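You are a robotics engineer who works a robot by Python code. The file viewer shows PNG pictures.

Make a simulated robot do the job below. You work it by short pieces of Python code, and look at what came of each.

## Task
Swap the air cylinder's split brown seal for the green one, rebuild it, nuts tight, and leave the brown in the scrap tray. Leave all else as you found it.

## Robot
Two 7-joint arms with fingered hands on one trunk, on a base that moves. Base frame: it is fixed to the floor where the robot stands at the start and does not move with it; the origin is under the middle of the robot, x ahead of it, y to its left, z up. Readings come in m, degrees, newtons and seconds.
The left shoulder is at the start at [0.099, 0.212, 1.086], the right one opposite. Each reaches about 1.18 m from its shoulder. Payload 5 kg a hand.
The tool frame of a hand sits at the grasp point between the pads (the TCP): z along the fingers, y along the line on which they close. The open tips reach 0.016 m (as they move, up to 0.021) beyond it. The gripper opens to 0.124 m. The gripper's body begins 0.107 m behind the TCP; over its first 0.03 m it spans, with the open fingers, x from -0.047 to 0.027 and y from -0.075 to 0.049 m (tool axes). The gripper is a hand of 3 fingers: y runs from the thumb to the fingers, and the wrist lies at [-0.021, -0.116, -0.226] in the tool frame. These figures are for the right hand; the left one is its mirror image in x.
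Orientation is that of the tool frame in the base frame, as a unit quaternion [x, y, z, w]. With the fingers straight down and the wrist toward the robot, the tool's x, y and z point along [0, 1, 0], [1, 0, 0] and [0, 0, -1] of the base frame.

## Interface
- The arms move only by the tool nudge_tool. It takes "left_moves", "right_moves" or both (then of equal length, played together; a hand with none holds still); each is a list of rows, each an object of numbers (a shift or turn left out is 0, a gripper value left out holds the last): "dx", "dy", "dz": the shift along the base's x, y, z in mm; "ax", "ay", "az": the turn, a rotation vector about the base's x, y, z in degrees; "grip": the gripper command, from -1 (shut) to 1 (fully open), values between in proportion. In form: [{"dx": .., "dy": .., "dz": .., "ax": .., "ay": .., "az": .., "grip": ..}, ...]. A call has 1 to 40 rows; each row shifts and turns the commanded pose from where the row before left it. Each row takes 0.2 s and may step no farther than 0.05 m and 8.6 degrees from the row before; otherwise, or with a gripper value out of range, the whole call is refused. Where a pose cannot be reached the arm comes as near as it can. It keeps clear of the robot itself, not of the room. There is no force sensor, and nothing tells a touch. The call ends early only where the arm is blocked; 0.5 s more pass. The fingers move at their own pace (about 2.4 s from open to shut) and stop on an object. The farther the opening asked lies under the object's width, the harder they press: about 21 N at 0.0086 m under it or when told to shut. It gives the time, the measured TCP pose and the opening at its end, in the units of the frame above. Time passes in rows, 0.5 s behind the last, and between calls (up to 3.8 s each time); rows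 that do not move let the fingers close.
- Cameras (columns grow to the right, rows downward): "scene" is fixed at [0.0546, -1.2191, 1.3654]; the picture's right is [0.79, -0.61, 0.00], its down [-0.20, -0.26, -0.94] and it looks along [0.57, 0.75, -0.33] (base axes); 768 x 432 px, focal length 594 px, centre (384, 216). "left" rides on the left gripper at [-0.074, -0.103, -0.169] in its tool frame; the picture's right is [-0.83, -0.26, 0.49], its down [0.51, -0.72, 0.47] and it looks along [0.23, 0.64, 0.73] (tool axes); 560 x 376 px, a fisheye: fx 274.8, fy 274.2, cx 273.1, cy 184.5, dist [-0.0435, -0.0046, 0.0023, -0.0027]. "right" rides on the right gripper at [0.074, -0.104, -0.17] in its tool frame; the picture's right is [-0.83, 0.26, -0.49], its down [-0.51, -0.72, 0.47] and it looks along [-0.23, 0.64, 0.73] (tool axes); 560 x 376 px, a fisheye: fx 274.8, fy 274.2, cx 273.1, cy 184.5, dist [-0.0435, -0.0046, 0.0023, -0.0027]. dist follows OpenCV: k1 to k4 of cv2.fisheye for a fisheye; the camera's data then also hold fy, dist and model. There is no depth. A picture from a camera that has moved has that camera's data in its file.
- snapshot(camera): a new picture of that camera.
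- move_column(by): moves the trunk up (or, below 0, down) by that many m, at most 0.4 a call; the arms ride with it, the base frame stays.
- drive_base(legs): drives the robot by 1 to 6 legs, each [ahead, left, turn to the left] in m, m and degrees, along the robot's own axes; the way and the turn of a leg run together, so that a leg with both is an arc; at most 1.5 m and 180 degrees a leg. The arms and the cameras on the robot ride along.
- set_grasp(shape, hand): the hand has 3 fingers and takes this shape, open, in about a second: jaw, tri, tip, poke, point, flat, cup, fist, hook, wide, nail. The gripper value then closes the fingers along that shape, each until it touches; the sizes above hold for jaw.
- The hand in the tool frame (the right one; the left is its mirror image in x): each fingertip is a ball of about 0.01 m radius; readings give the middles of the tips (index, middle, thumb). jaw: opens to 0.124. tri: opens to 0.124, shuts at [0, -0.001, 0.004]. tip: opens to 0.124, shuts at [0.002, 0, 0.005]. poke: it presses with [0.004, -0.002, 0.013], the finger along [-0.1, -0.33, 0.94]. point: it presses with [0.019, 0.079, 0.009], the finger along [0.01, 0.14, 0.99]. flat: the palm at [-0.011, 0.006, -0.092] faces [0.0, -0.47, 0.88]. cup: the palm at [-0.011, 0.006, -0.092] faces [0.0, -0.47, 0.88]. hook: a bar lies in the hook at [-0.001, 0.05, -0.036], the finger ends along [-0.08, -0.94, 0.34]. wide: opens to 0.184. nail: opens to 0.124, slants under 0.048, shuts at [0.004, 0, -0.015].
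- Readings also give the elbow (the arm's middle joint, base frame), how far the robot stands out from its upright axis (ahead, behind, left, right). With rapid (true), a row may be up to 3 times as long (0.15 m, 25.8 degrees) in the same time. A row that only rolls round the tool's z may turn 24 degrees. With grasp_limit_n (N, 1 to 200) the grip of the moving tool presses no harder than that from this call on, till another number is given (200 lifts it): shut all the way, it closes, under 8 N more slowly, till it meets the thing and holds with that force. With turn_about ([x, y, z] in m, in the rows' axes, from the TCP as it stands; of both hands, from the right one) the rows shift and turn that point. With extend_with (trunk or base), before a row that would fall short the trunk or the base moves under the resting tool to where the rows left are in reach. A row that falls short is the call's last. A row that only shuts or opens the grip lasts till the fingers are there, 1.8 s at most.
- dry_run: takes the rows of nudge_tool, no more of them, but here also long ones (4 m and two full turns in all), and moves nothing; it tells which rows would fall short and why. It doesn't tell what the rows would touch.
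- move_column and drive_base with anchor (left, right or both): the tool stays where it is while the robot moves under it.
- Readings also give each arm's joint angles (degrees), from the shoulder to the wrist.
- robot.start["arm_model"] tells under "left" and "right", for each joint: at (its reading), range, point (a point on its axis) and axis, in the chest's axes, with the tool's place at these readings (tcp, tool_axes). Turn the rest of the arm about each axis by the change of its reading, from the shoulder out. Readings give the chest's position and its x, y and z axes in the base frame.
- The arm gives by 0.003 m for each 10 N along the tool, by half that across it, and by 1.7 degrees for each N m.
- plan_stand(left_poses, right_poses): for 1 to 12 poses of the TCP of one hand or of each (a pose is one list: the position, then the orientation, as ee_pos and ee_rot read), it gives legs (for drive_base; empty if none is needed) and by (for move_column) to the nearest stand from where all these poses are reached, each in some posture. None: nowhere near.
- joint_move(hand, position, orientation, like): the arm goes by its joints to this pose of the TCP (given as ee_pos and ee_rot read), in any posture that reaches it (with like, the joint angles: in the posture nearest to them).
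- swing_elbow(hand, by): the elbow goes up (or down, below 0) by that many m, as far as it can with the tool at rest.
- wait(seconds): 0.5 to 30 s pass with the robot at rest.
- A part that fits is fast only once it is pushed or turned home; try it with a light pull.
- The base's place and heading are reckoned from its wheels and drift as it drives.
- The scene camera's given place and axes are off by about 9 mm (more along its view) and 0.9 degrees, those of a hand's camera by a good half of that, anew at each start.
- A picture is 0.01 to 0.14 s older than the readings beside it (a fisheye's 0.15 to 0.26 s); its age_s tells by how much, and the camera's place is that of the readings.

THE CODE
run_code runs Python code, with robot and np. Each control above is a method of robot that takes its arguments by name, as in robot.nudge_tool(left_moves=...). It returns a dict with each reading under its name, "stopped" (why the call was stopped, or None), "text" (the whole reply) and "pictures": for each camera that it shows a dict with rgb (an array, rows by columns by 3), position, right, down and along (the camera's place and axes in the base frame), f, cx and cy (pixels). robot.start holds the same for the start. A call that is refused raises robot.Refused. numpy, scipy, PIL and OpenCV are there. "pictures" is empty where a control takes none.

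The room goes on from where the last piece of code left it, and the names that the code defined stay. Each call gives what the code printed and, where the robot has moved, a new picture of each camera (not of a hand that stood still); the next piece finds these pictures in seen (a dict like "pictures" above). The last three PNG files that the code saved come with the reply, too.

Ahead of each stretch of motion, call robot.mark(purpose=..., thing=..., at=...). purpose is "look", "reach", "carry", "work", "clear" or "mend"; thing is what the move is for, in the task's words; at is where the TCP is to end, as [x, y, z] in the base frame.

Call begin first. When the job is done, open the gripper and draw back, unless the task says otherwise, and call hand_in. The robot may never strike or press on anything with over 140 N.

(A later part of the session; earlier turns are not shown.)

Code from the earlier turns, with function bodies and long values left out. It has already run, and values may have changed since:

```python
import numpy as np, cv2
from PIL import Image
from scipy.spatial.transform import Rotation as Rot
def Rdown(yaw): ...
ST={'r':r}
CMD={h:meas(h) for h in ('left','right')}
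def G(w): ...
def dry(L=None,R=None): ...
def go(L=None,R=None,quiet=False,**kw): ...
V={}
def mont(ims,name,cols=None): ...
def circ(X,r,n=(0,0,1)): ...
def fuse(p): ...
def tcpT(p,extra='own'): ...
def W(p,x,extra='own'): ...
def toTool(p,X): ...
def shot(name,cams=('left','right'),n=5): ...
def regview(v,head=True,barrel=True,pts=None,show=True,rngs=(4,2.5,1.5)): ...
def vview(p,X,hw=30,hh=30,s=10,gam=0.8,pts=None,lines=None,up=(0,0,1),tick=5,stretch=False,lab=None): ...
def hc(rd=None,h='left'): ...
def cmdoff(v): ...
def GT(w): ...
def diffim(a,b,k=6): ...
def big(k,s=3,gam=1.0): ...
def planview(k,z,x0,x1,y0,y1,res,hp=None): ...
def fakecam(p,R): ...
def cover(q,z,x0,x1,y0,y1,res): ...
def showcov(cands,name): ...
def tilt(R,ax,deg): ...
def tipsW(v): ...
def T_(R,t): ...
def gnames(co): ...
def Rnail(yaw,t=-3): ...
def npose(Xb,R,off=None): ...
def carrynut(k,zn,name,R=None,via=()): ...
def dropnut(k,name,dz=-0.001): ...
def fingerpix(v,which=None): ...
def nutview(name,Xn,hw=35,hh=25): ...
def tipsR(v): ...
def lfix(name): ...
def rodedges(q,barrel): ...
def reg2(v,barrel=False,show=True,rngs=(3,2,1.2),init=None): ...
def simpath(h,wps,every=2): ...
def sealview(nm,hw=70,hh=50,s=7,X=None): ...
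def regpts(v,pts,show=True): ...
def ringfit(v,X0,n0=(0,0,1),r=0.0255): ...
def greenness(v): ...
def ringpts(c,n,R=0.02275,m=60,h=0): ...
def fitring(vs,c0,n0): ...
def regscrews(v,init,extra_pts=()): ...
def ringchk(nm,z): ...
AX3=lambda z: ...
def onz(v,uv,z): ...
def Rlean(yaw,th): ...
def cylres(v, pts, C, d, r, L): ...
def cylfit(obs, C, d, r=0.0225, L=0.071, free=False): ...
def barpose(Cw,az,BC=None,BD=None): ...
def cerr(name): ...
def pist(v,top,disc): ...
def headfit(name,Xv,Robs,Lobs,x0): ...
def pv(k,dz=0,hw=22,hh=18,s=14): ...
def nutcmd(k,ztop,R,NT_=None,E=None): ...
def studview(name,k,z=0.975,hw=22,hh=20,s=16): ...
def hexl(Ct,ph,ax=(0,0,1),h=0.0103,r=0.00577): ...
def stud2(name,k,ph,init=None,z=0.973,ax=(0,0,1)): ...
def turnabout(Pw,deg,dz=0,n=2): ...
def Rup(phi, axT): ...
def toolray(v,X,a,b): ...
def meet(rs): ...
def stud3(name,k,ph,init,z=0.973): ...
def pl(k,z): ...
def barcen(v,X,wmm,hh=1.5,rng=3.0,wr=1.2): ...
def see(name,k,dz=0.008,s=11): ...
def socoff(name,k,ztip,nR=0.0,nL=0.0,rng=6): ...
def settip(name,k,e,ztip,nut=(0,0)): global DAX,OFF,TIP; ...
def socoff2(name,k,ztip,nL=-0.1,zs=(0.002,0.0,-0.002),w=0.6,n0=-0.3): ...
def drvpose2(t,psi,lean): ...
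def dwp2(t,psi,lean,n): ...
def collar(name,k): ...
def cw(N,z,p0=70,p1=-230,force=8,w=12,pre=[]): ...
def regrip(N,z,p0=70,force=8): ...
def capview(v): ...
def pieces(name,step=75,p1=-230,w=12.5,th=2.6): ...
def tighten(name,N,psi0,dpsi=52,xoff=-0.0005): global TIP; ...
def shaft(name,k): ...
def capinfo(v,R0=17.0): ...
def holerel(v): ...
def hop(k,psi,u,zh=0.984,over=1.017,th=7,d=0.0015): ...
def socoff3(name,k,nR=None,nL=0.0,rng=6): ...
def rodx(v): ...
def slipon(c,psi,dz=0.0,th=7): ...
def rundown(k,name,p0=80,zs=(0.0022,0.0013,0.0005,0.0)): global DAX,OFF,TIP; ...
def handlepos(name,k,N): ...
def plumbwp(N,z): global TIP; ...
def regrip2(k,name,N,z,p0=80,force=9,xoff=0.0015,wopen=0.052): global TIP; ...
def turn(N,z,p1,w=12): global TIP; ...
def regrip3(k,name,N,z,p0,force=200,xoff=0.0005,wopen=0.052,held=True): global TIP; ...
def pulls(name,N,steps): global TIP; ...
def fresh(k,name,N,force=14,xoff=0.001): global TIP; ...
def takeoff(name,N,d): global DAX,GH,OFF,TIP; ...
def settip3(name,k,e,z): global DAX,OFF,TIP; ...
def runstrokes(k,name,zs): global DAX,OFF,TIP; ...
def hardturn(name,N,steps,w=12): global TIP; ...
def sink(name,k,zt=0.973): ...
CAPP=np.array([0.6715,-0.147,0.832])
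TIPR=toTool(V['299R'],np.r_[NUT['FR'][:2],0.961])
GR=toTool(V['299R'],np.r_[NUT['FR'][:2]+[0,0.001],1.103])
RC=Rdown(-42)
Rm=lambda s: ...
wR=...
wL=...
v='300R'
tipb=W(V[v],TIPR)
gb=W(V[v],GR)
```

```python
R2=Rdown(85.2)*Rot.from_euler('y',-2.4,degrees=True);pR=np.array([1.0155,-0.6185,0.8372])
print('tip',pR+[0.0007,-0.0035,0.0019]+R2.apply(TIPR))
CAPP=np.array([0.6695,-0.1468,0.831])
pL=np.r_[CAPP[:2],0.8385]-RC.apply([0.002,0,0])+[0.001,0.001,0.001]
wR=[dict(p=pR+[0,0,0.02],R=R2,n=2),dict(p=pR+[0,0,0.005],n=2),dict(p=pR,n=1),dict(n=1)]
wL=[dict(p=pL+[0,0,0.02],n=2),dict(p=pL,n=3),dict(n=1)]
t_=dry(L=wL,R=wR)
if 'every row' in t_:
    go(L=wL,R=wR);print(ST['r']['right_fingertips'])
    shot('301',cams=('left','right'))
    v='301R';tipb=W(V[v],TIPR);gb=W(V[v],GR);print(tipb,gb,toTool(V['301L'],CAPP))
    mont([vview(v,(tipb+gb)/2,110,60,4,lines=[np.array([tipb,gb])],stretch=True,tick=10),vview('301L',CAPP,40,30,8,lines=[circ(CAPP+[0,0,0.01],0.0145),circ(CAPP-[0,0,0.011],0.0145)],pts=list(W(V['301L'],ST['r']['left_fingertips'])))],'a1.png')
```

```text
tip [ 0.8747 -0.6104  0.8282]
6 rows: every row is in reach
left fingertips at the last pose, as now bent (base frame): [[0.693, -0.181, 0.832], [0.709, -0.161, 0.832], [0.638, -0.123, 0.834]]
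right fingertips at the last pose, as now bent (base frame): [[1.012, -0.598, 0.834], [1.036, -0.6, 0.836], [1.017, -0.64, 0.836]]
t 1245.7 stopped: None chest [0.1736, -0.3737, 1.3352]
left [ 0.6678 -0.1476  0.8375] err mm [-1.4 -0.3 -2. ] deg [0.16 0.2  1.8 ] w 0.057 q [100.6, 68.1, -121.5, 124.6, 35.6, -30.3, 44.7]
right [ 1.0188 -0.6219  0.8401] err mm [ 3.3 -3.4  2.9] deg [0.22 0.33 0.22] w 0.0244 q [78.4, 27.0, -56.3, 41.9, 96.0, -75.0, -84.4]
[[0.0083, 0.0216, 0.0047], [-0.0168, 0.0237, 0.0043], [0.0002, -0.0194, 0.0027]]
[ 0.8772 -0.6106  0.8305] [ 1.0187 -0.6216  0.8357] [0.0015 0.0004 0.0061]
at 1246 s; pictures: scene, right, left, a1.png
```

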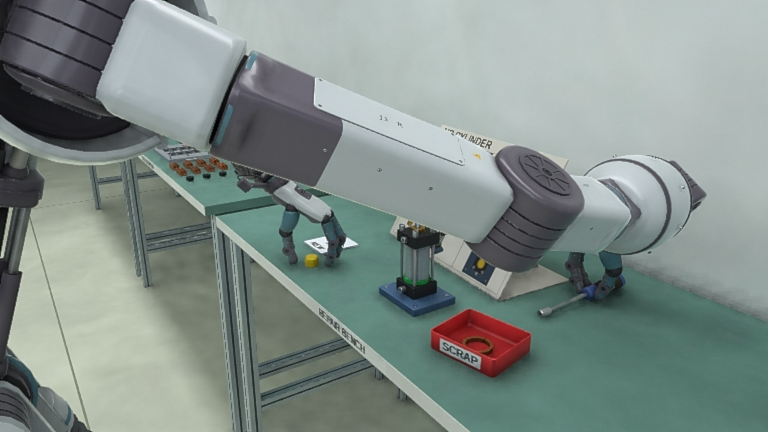

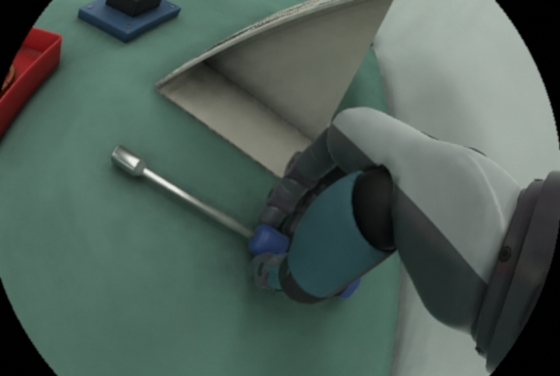

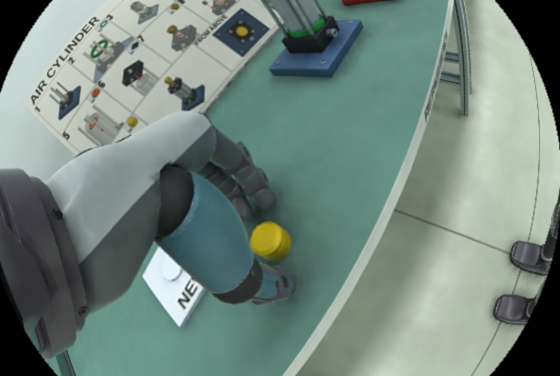

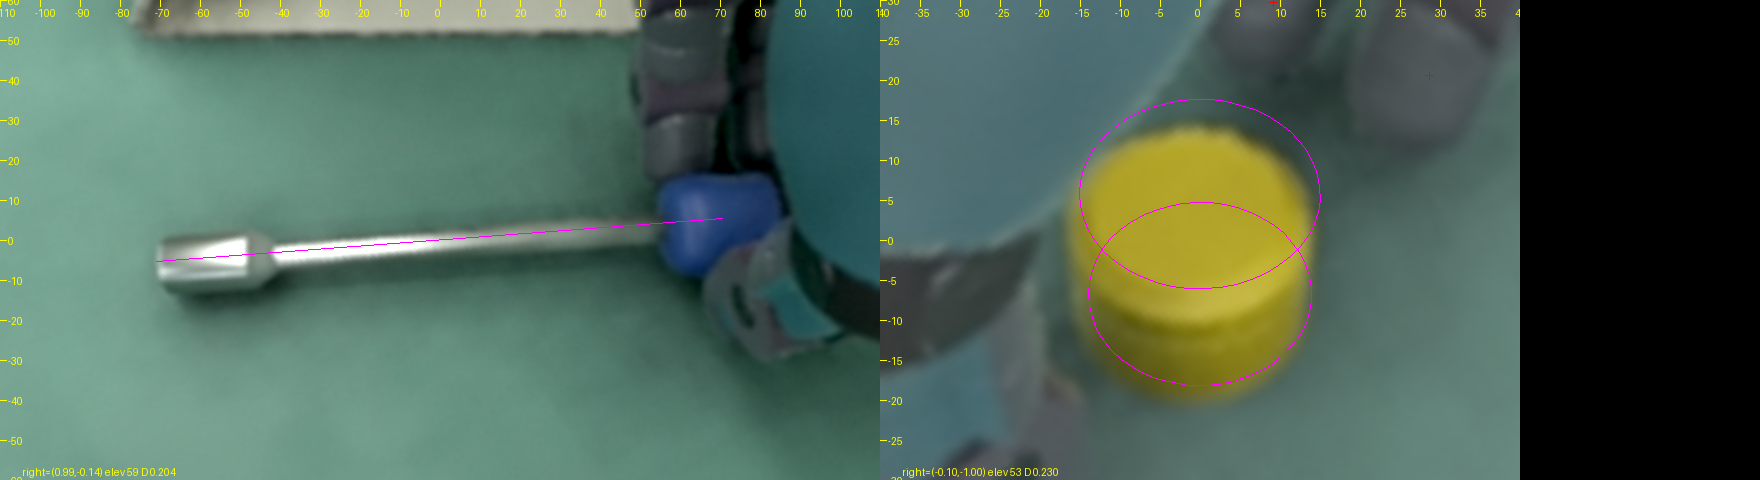

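```python
robot.mark(purpose="reach",thing="cap",at=list(CMD['left'][0]))
go([dict(d=[-0.0012,0.0006,0],n=1),dict(n=1,g=-1)],grasp_limit_n=15);print(ST['r']['left_fingertips'],hc())
shot('302',cams=('left',))
X=W(V['302L'],np.r_[hc()[0]/1000,0.007])
mont([vview('302L',X,40,30,10,lines=[circ(X+[0,0,0.01],0.0145),circ(X-[0,0,0.011],0.0145)],pts=list(W(V['302L'],ST['r']['left_fingertips'])))],'a1.png')
```

```text
t 1247.8 stopped: None chest [0.1737, -0.3739, 1.3351]
left [ 0.6674 -0.1486  0.8374] err mm [-0.6 -1.9 -2.1] deg [0.21 0.09 1.8 ] w 0.0229 q [100.6, 68.3, -121.4, 124.7, 35.5, -30.3, 44.7]
right [ 1.0188 -0.6218  0.84  ] err mm [ 3.3 -3.3  2.8] deg [0.34 0.44 0.22] w 0.0244 q [78.4, 27.0, -56.3, 41.9, 96.0, -75.0, -84.3]
[[-0.0092, 0.0187, 0.0048], [0.0157, 0.0184, 0.0056], [-0.0005, -0.0249, 0.004]] (array([ 3. , -1.5]), np.float64(23.6))
at 1248 s; pictures: scene, left, a1.png
```

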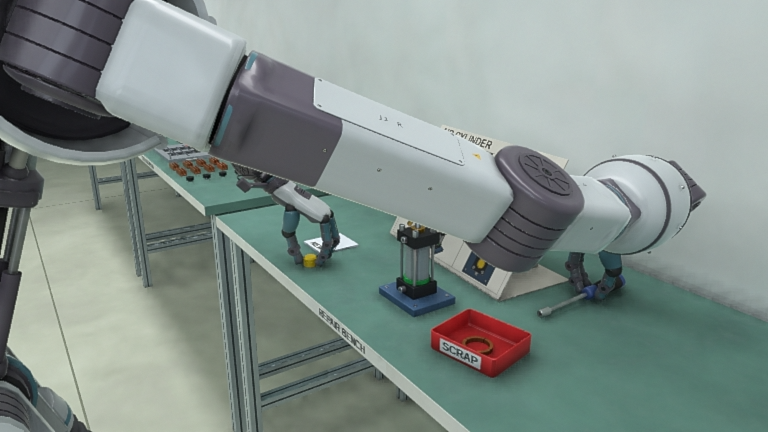

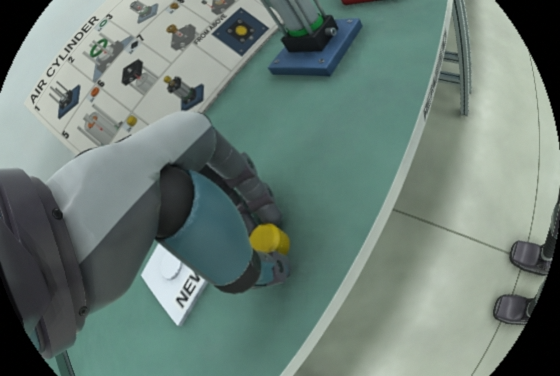

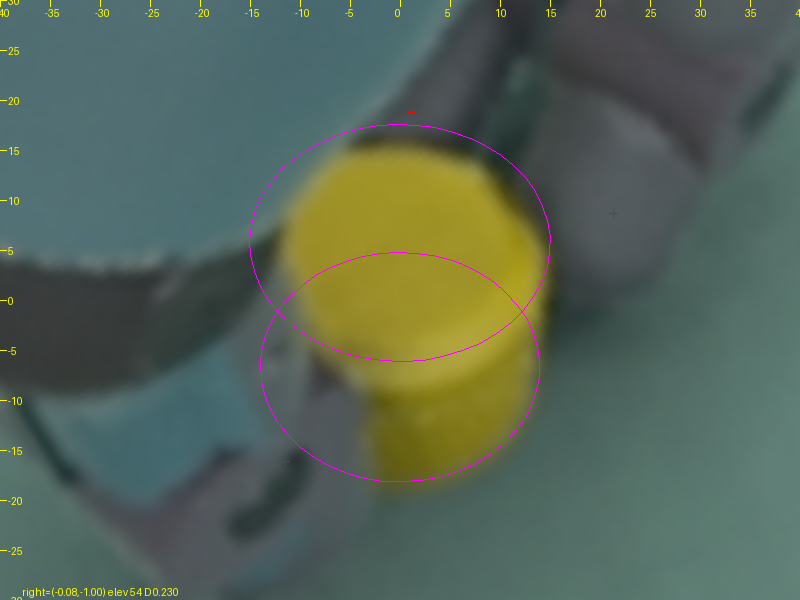

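```python
CB=np.array([0.0025,-0.002,0.0185])   # cap's bottom centre in the left tool frame
pL=AX3(1.013)-RC.apply(CB)-np.array([0.0003,0.0,-0.001])
wL=[dict(d=[0,0,0.012],n=1),dict(p=[0.675,-0.165,0.91],n=2),dict(p=[0.715,-0.29,1.04],n=5),dict(p=pL+[0,0,0.012],n=4),dict(p=pL,n=1),dict(n=1)]
wR=[dict(n=2,g=G(0.05)),dict(n=1),dict(d=[0,0,0.05],n=2),dict(p=[0.87,-0.635,1.0],R=Rdown(85.2),n=6)]
t_=dry(L=wL,R=wR)
if 'every row' in t_:
    robot.mark(purpose="carry",thing="cap",at=list(pL))
    go(L=wL,R=wR);print(ST['r']['left_fingertips'],hc())
    shot('303',cams=('left','right','scene'));regview('303L');regview('303R')
    cb=W(V['303L'],CB);print('cap bottom - axis',np.round((cb-AX3(1.003))*1000,1))
    ln=[circ(cb,0.0145),circ(cb+[0,0,0.021],0.0145),np.array([AX3(0.96),AX3(1.04)])]
    mont([vview('303L',AX3(1.01),40,40,10,lines=ln,pts=[AX3(1.003)]),vview('303R',AX3(1.005),40,40,10,lines=ln,pts=[AX3(1.003)],stretch=True)],'a1.png')
```

```text
14 rows: every row is in reach
left fingertips at the last pose, as now bent (base frame): [[0.757, -0.434, 1.025], [0.774, -0.415, 1.025], [0.73, -0.399, 1.026]]
right fingertips at the last pose, as now bent (base frame): [[0.866, -0.615, 0.997], [0.89, -0.615, 0.998], [0.871, -0.656, 0.999]]
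t 1251.2 stopped: None chest [0.1727, -0.3722, 1.3359]
left [ 0.747  -0.4163  1.0292] err mm [-1.9 -2.2 -3.3] deg [0.21 0.09 1.8 ] w 0.0205 q [114.4, 36.7, -108.5, 121.6, 55.4, -51.5, 59.4]
right [ 0.8726 -0.6379  1.0037] err mm [ 2.6 -2.9  3.7] deg [ 0.13  0.34 -0.24] w 0.0498 q [75.3, 49.9, -54.3, 86.2, 100.5, -78.2, -57.5]
[[-0.0081, 0.0159, 0.0053], [0.0154, 0.0191, 0.0033], [0.0, -0.0222, 0.0033]] (array([ 6.2, -1. ]), np.float64(22.1))
303L n 83 med|r| 0.22 E [0.8 1.2 0.7] [-0.01 -0.02 -0.02]
303R n 96 med|r| 0.36 E [0.7 0.9 1.2] [ 0.03 -0.11 -0.04]
cap bottom - axis [-2.3 -0.5  8.7]
at 1251 s; pictures: scene, right, left, a1.png
```

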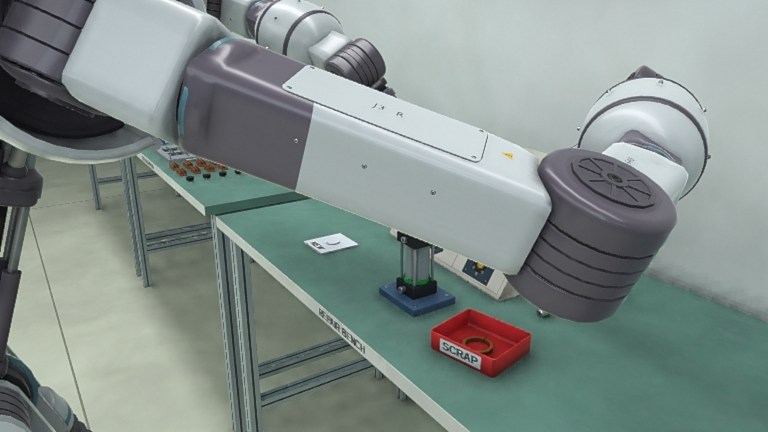

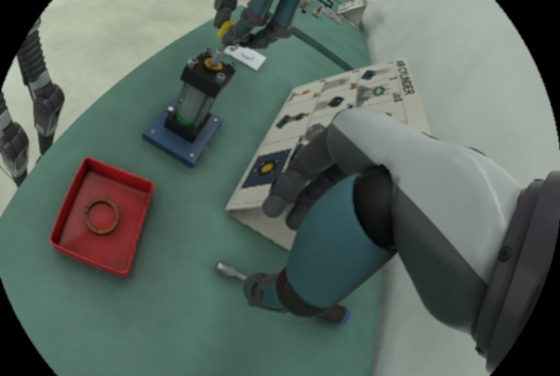

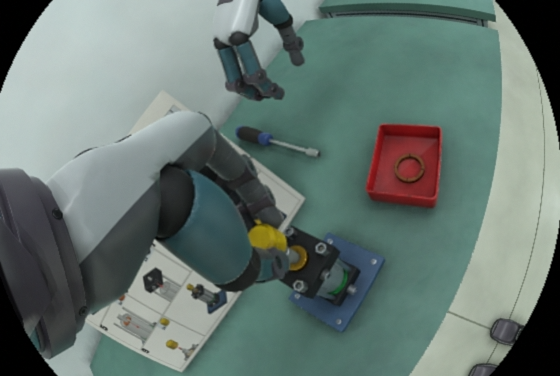

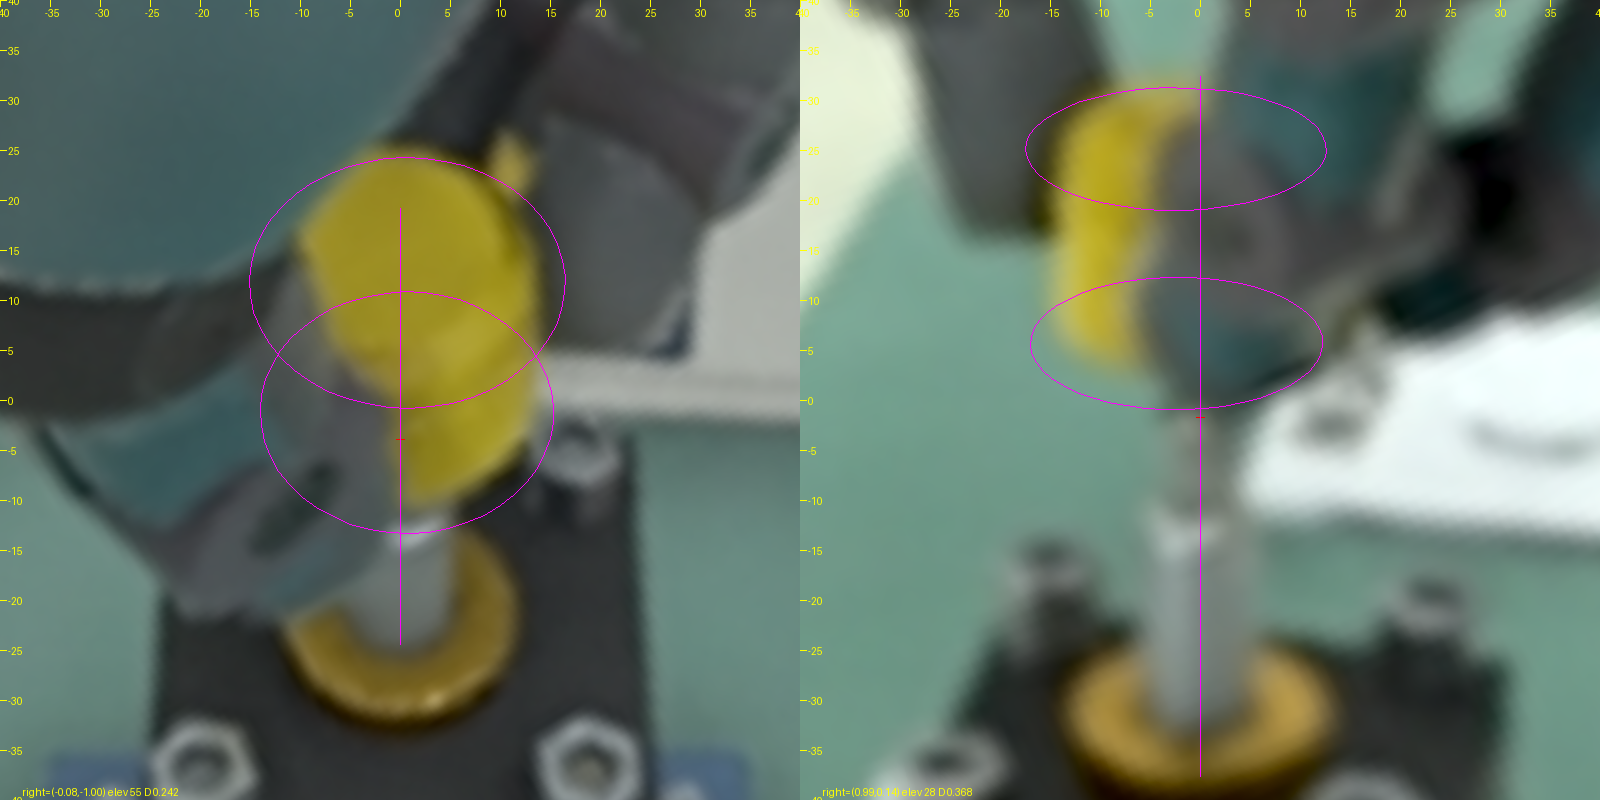

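```python
XL=AX3(1.01);XR=AX3(1.005)
obs=[('303L',XL,'s',13.6,10),('303L',XL,'s',13.3,1),('303L',XL,'b',2,-10.8),('303L',XL,'b',8,-8.3),('303L',XL,'b',11,-5),('303L',XL,'t',0,25.3),('303L',XL,'t',5,24),('303L',XL,'t',-6,22.3),
('303R',XR,'s',-14.7,10),('303R',XR,'s',-14.5,22),('303R',XR,'b',-7,2.3),('303R',XR,'b',-11,4),('303R',XR,'t',-3,32.5),('303R',XR,'t',-9,31)]
C,dd=cylfit(obs,cb+[0.0026,0.0025,0.0005],np.array([0,0,1.]),r=0.0145,L=0.019)
print(np.round((C-AX3(1.003))*1000,1))
# the same fit on the cap as it stood on the bench, for its size
XB=np.array([0.6695,-0.1468,0.831])
ln=[circ(C,0.0145,dd),circ(C+dd*0.019,0.0145,dd),np.array([AX3(0.96),AX3(1.04)])]
mont([vview('303L',AX3(1.015),24,26,17,lines=ln,pts=[AX3(1.003)],tick=2),vview('303R',AX3(1.015),24,26,17,lines=ln,pts=[AX3(1.003)],stretch=True,tick=2)],'a1.png')
```

```text
res [-0.2  0.3 -0.3 -0.2  0.1 -0.2  0.   2.3 -0.6 -0.2 -0.   0.1 -0.6  0. ]
bottom [ 0.7483 -0.4091  1.0134] axis [ 0.0726 -0.0171  0.9972] r,L 0.0145 0.019
[-1.1  1.8 10.4]
at 1251 s; pictures: a1.png
```

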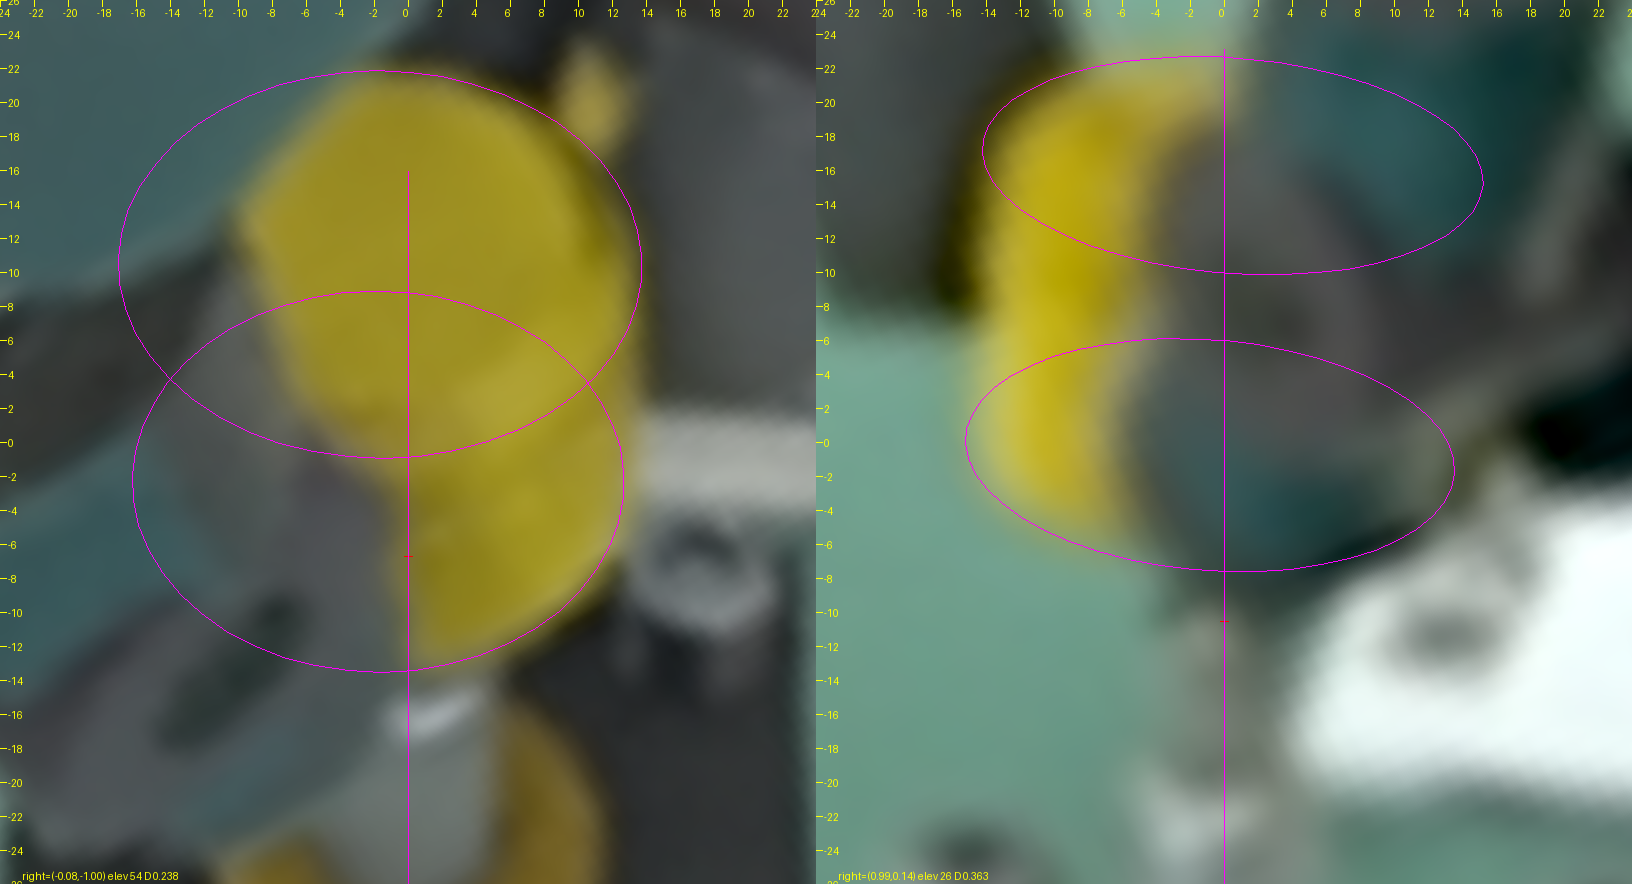

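```python
v=V['303L'];C2=C+[0.0003,0,0];CB=toTool(v,C2);offL=cmdoff('303L');print(CB,offL)
RC2=Rot.from_rotvec(np.radians([-0.5,-2.5,0]))*CMD['left'][1]
Rerr=Rot.from_matrix(tcpT(v)[:3,:3])*CMD['left'][1].inv()
def cappose(zb,d=(0,0)): return AX3(zb)+np.r_[d,0]-(Rerr*RC2).apply(CB)-offL
go([dict(p=cappose(1.0055),R=RC2,n=2),dict(n=1)]);print(ST['r']['left_fingertips'],hc())
def capsee(name,zc):
    shot(name);regview(name+'L',show=False);regview(name+'R',show=False)
    cb=W(V[name+'L'],CB);print('cap bottom - axis by left pose',np.round((cb-AX3(0.988))*1000,1))
    c0=AX3(cb[2]);ln=[circ(c0,0.0145),circ(c0+[0,0,0.019],0.0145),np.array([AX3(0.96),AX3(1.04)])]
    mont([vview(name+'L',AX3(zc),24,28,16,lines=ln,pts=[AX3(1.003)],tick=2),vview(name+'R',AX3(zc),24,28,16,lines=ln,pts=[AX3(1.003)],stretch=True,tick=2)],'a1.png')
capsee('304',1.005)
```

```text
[ 0.0053 -0.0024  0.0168] [-0.0018 -0.0005 -0.0023]
t 1252.1 stopped: None chest [0.1729, -0.3718, 1.3359]
left [ 0.749  -0.4173  1.0235] err mm [ 0.1 -1.5 -1. ] deg [ 0.03 -0.19  1.7 ] w 0.0205 q [112.8, 36.9, -108.4, 122.7, 49.7, -52.0, 61.9]
right [ 0.8728 -0.6377  1.004 ] err mm [ 2.8 -2.7  4. ] deg [ 0.01  0.34 -0.24] w 0.0498 q [75.3, 49.9, -54.3, 86.2, 100.5, -78.2, -57.6]
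[[-0.0081, 0.0159, 0.0053], [0.0154, 0.0191, 0.0033], [0.0, -0.0222, 0.0033]] (array([ 6.2, -1. ]), np.float64(22.1))
cap bottom - axis by left pose [ 1.1 -0.1 17.9]
at 1252 s; pictures: scene, left, a1.png
```

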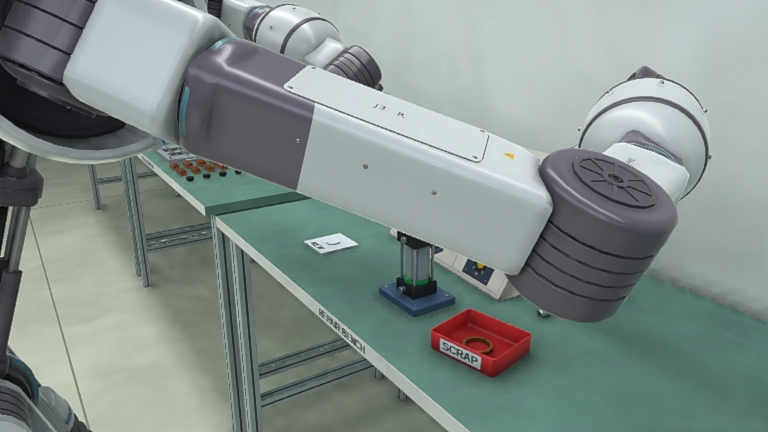

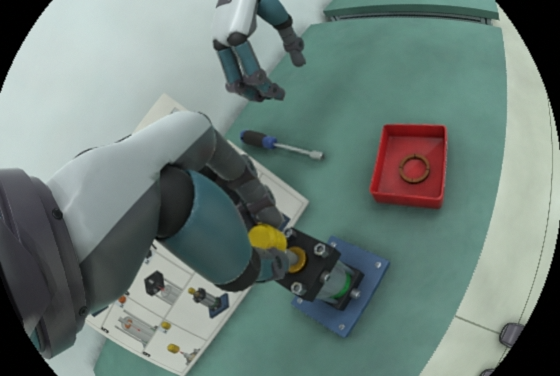

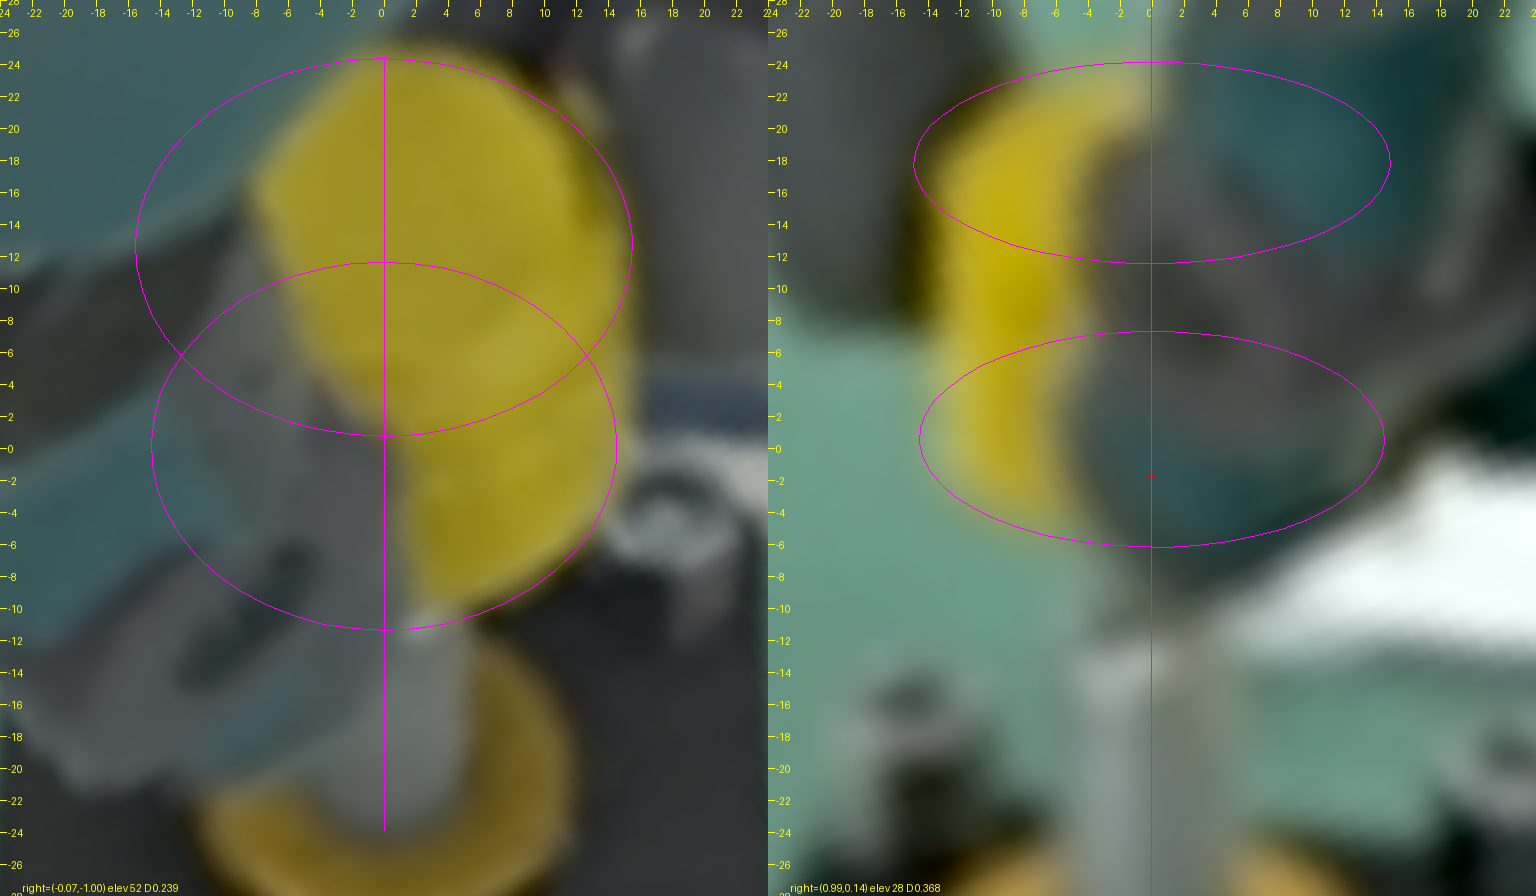

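```python
robot.mark(purpose="work",thing="cap",at=list(cappose(0.987)))
dxy=np.array([-0.0007,0.0003])
go([dict(p=cappose(0.9955,dxy),n=3),dict(n=1)]);print(ST['r']['left_fingertips'],hc())
capsee('305',0.998)
```

```text
t 1253.4 stopped: None chest [0.1725, -0.3718, 1.3359]
left [ 0.7478 -0.4185  1.0129] err mm [-0.4 -3.  -1.6] deg [ 0.14 -0.15  1.8 ] w 0.016 q [111.7, 36.9, -108.5, 122.5, 48.4, -51.9, 62.2]
right [ 0.8726 -0.6377  1.0041] err mm [ 2.6 -2.7  4.1] deg [ 0.01  0.34 -0.24] w 0.0498 q [75.3, 49.9, -54.3, 86.2, 100.5, -78.2, -57.5]
[[-0.0075, 0.0083, 0.0018], [0.016, 0.0176, 0.0039], [-0.0013, -0.0141, 0.0016]] (array([9. , 0.8]), np.float64(18.2))
cap bottom - axis by left pose [0.9 0.4 8. ]
at 1253 s; pictures: scene, left, a1.png
```

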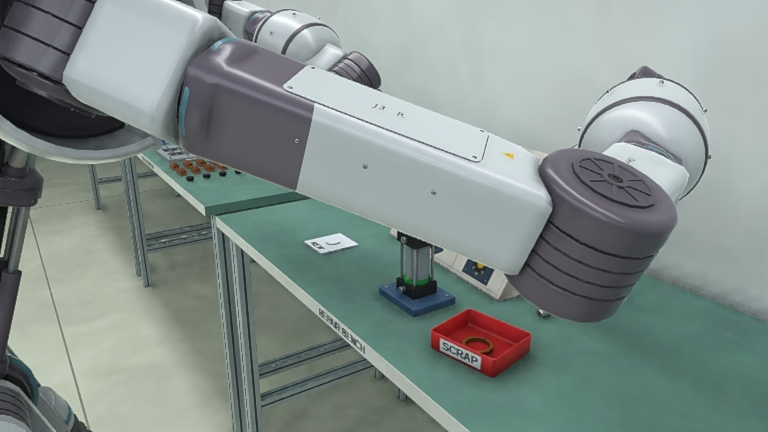

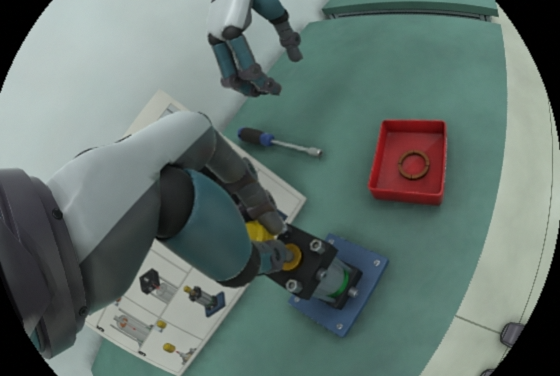

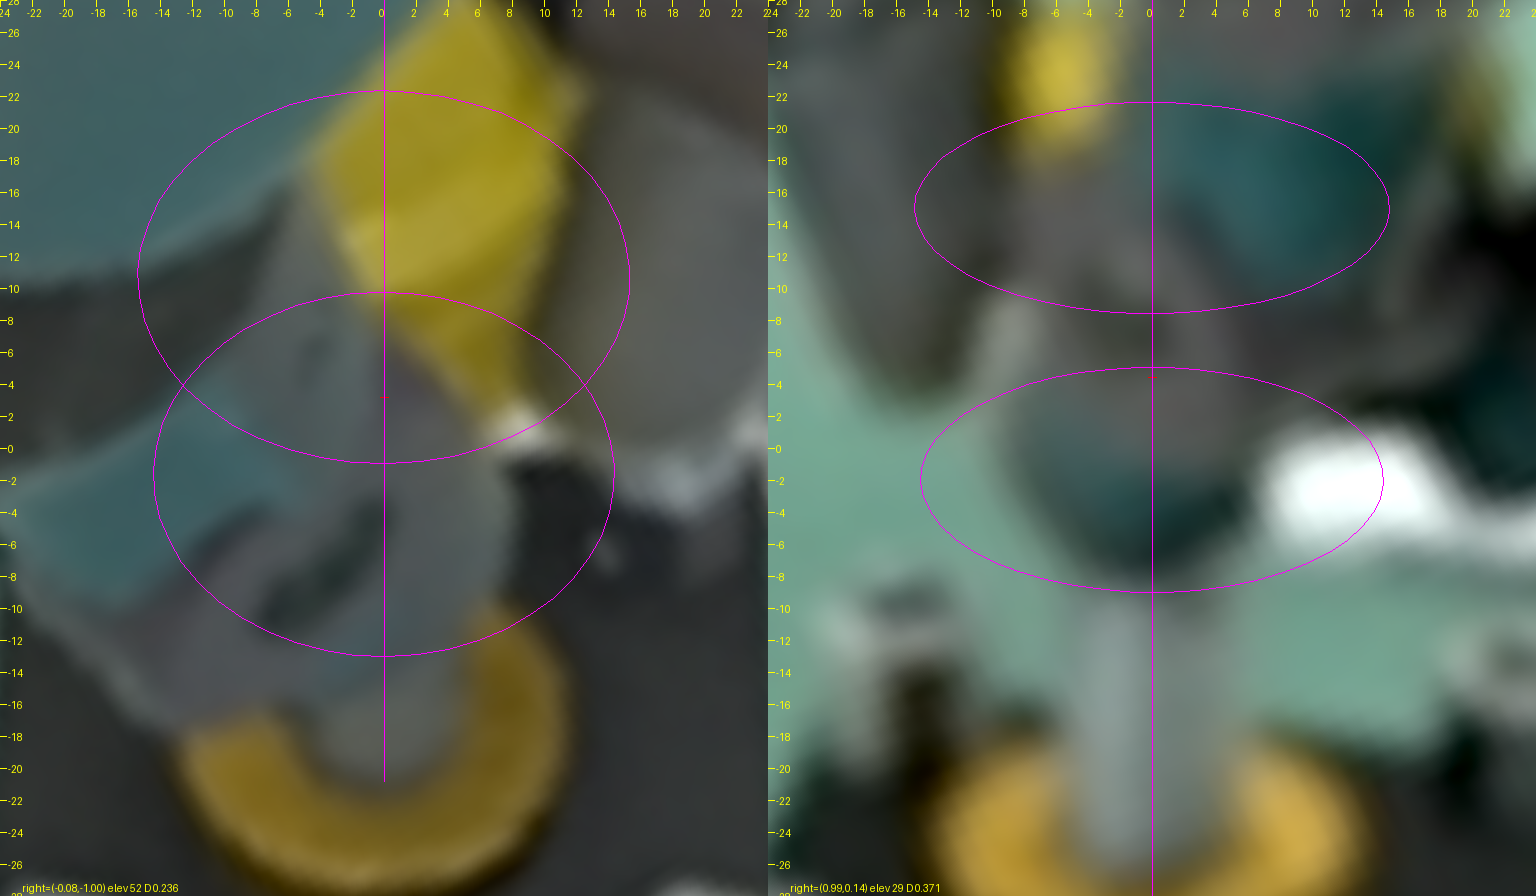

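```python
tl=W(V['305L'],ST['r']['left_fingertips']);print(np.round((tl-AX3(1.003))*1000,1))
shot('305',cams=('scene',))
ln=[np.array([AX3(0.96),AX3(1.003)])]
mont([vview('305L',AX3(1.015),45,45,10,lines=ln,pts=[AX3(1.003)]+list(tl)),vview('305R',AX3(1.015),45,45,10,lines=ln,pts=[AX3(1.003)]+list(tl),stretch=True)],'a1.png')
```

```text
[[  0.1 -16.1   8.1]
 [ 22.5  -4.2   7. ]
 [-12.9   3.1   7.6]]
at 1253 s; pictures: a1.png
```

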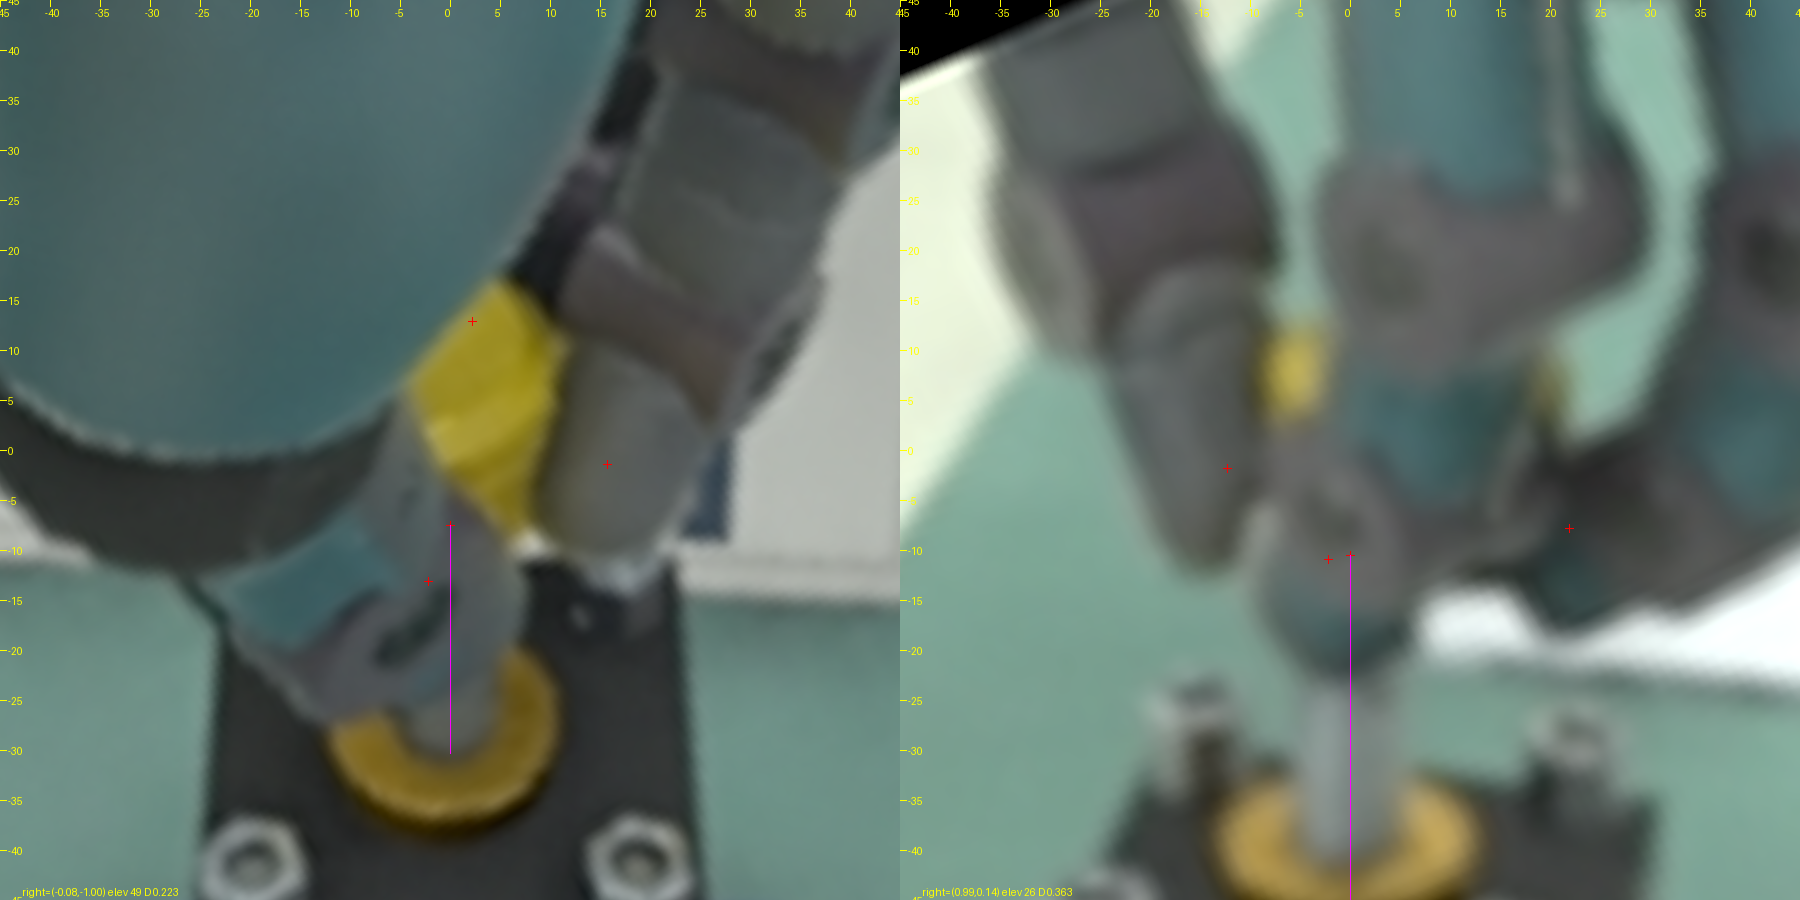

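```python
early=[n for n in V if isinstance(V[n],dict) and n[0].isdigit() and not n[:2].isdigit()]
print(early)
for n_ in early:
    rd=V[n_].get('read')
    if rd and n_[-1] in 'LR': print(n_,rd['left_ee_pos'],rd['left_grip_width'],rd['left_fingertips'],rd['right_ee_pos'])
print([n for n in V if not n[0].isdigit()])
```

```text
['0L', '0R', '1L', '1R', '0S', '1S', '2L', '2R', '3L', '3R', '4L', '4R', '5L', '5R', '6L', '6R', '7L', '7R', '8L', '8R', '9L', '9R']
2L [0.8565, -0.4165, 1.2929] 0.1235 [[-0.0092, 0.0713, 0.0041], [0.0159, 0.0725, 0.0053], [-0.0007, -0.0726, 0.0014]] [0.6173, -0.9816, 1.3061]
2R [0.8565, -0.4165, 1.2929] 0.1235 [[-0.0092, 0.0713, 0.0041], [0.0159, 0.0725, 0.0053], [-0.0007, -0.0726, 0.0014]] [0.6173, -0.9816, 1.3061]
3L [0.7566, -0.4106, 1.089] 0.0596 [[-0.0072, 0.039, 0.0054], [0.0151, 0.0398, 0.0051], [0.0, -0.0406, 0.0029]] [0.8016, -0.6595, 1.0587]
3R [0.7566, -0.4106, 1.089] 0.0596 [[-0.0072, 0.039, 0.0054], [0.0151, 0.0398, 0.0051], [0.0, -0.0406, 0.0029]] [0.8016, -0.6595, 1.0587]
4L [0.7473, -0.4158, 1.0028] 0.0507 [[-0.0078, 0.0351, 0.0052], [0.0144, 0.0354, 0.0045], [-0.0002, -0.0358, 0.0037]] [0.8002, -0.6604, 1.0585]
4R [0.7473, -0.4158, 1.0028] 0.0507 [[-0.0078, 0.0351, 0.0052], [0.0144, 0.0354, 0.0045], [-0.0002, -0.0358, 0.0037]] [0.8002, -0.6604, 1.0585]
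5L [0.7472, -0.416, 1.0027] 0.02 [[-0.0089, 0.0147, 0.0051], [0.0157, 0.0199, 0.0046], [-0.0008, -0.0218, 0.0025]] [0.8002, -0.6606, 1.0586]
5R [0.7472, -0.416, 1.0027] 0.02 [[-0.0089, 0.0147, 0.0051], [0.0157, 0.0199, 0.0046], [-0.0008, -0.0218, 0.0025]] [0.8002, -0.6606, 1.0586]
6L [0.7464, -0.4158, 1.0227] 0.0182 [[-0.0089, 0.0147, 0.0051], [0.0157, 0.0199, 0.0046], [0.0008, -0.0206, 0.0031]] [0.8003, -0.6606, 1.0586]
6R [0.7464, -0.4158, 1.0227] 0.0182 [[-0.0089, 0.0147, 0.0051], [0.0157, 0.0199, 0.0046], [0.0008, -0.0206, 0.0031]] [0.8003, -0.6606, 1.0586]
7L [0.7458, -0.4161, 1.0452] 0.0178 [[-0.0089, 0.0147, 0.0051], [0.0157, 0.0199, 0.0046], [0.0008, -0.0206, 0.0031]] [0.8002, -0.6605, 1.0583]
7R [0.7458, -0.4161, 1.0452] 0.0178 [[-0.0089, 0.0147, 0.0051], [0.0157, 0.0199, 0.0046], [0.0008, -0.0206, 0.0031]] [0.8002, -0.6605, 1.0583]
8L [0.6655, -0.1523, 0.8365] 0.0183 [[-0.0089, 0.0147, 0.0051], [0.0157, 0.0195, 0.004], [0.0008, -0.0206, 0.0031]] [1.0089, -0.6215, 0.9042]
8R [0.6655, -0.1523, 0.8365] 0.0183 [[-0.0089, 0.0147, 0.0051], [0.0157, 0.0195, 0.004], [0.0008, -0.0206, 0.0031]] [1.0089, -0.6215, 0.9042]
9L [0.6662, -0.1541, 0.8358] 0.0564 [[-0.0087, 0.0369, 0.0048], [0.0162, 0.0355, 0.0053], [-0.0015, -0.043, 0.0029]] [1.0103, -0.6213, 0.8377]
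9R [0.6662, -0.1541, 0.8358] 0.0564 [[-0.0087, 0.0369, 0.0048], [0.0162, 0.0355, 0.0053], [-0.0015, -0.043, 0.0029]] [1.0103, -0.6213, 0.8377]
[]
at 1253 s; pictures: none, as the robot has not moved
```

```python
ims=[]
for v in ('3R','4R','5R','6R','7R','4L','5L','6L'):
    p=V[v]
    if 'cam' not in p: p['cam']='right' if v[-1]=='R' else 'left'
    if 'T' not in p: fuse(p)
    if 'extra' not in p: regview(v,show=False)
    ims.append(vview(v,AX3(1.005),26,34,9,lines=[circ(AX3(0.988),0.0145),circ(AX3(1.007),0.0145)] if v[0] in '34' else [],pts=[AX3(1.003),AX3(0.991)],stretch=True,lab=v))
mont(ims,'a1.png',cols=4)
```

```text
at 1253 s; pictures: a1.png
```

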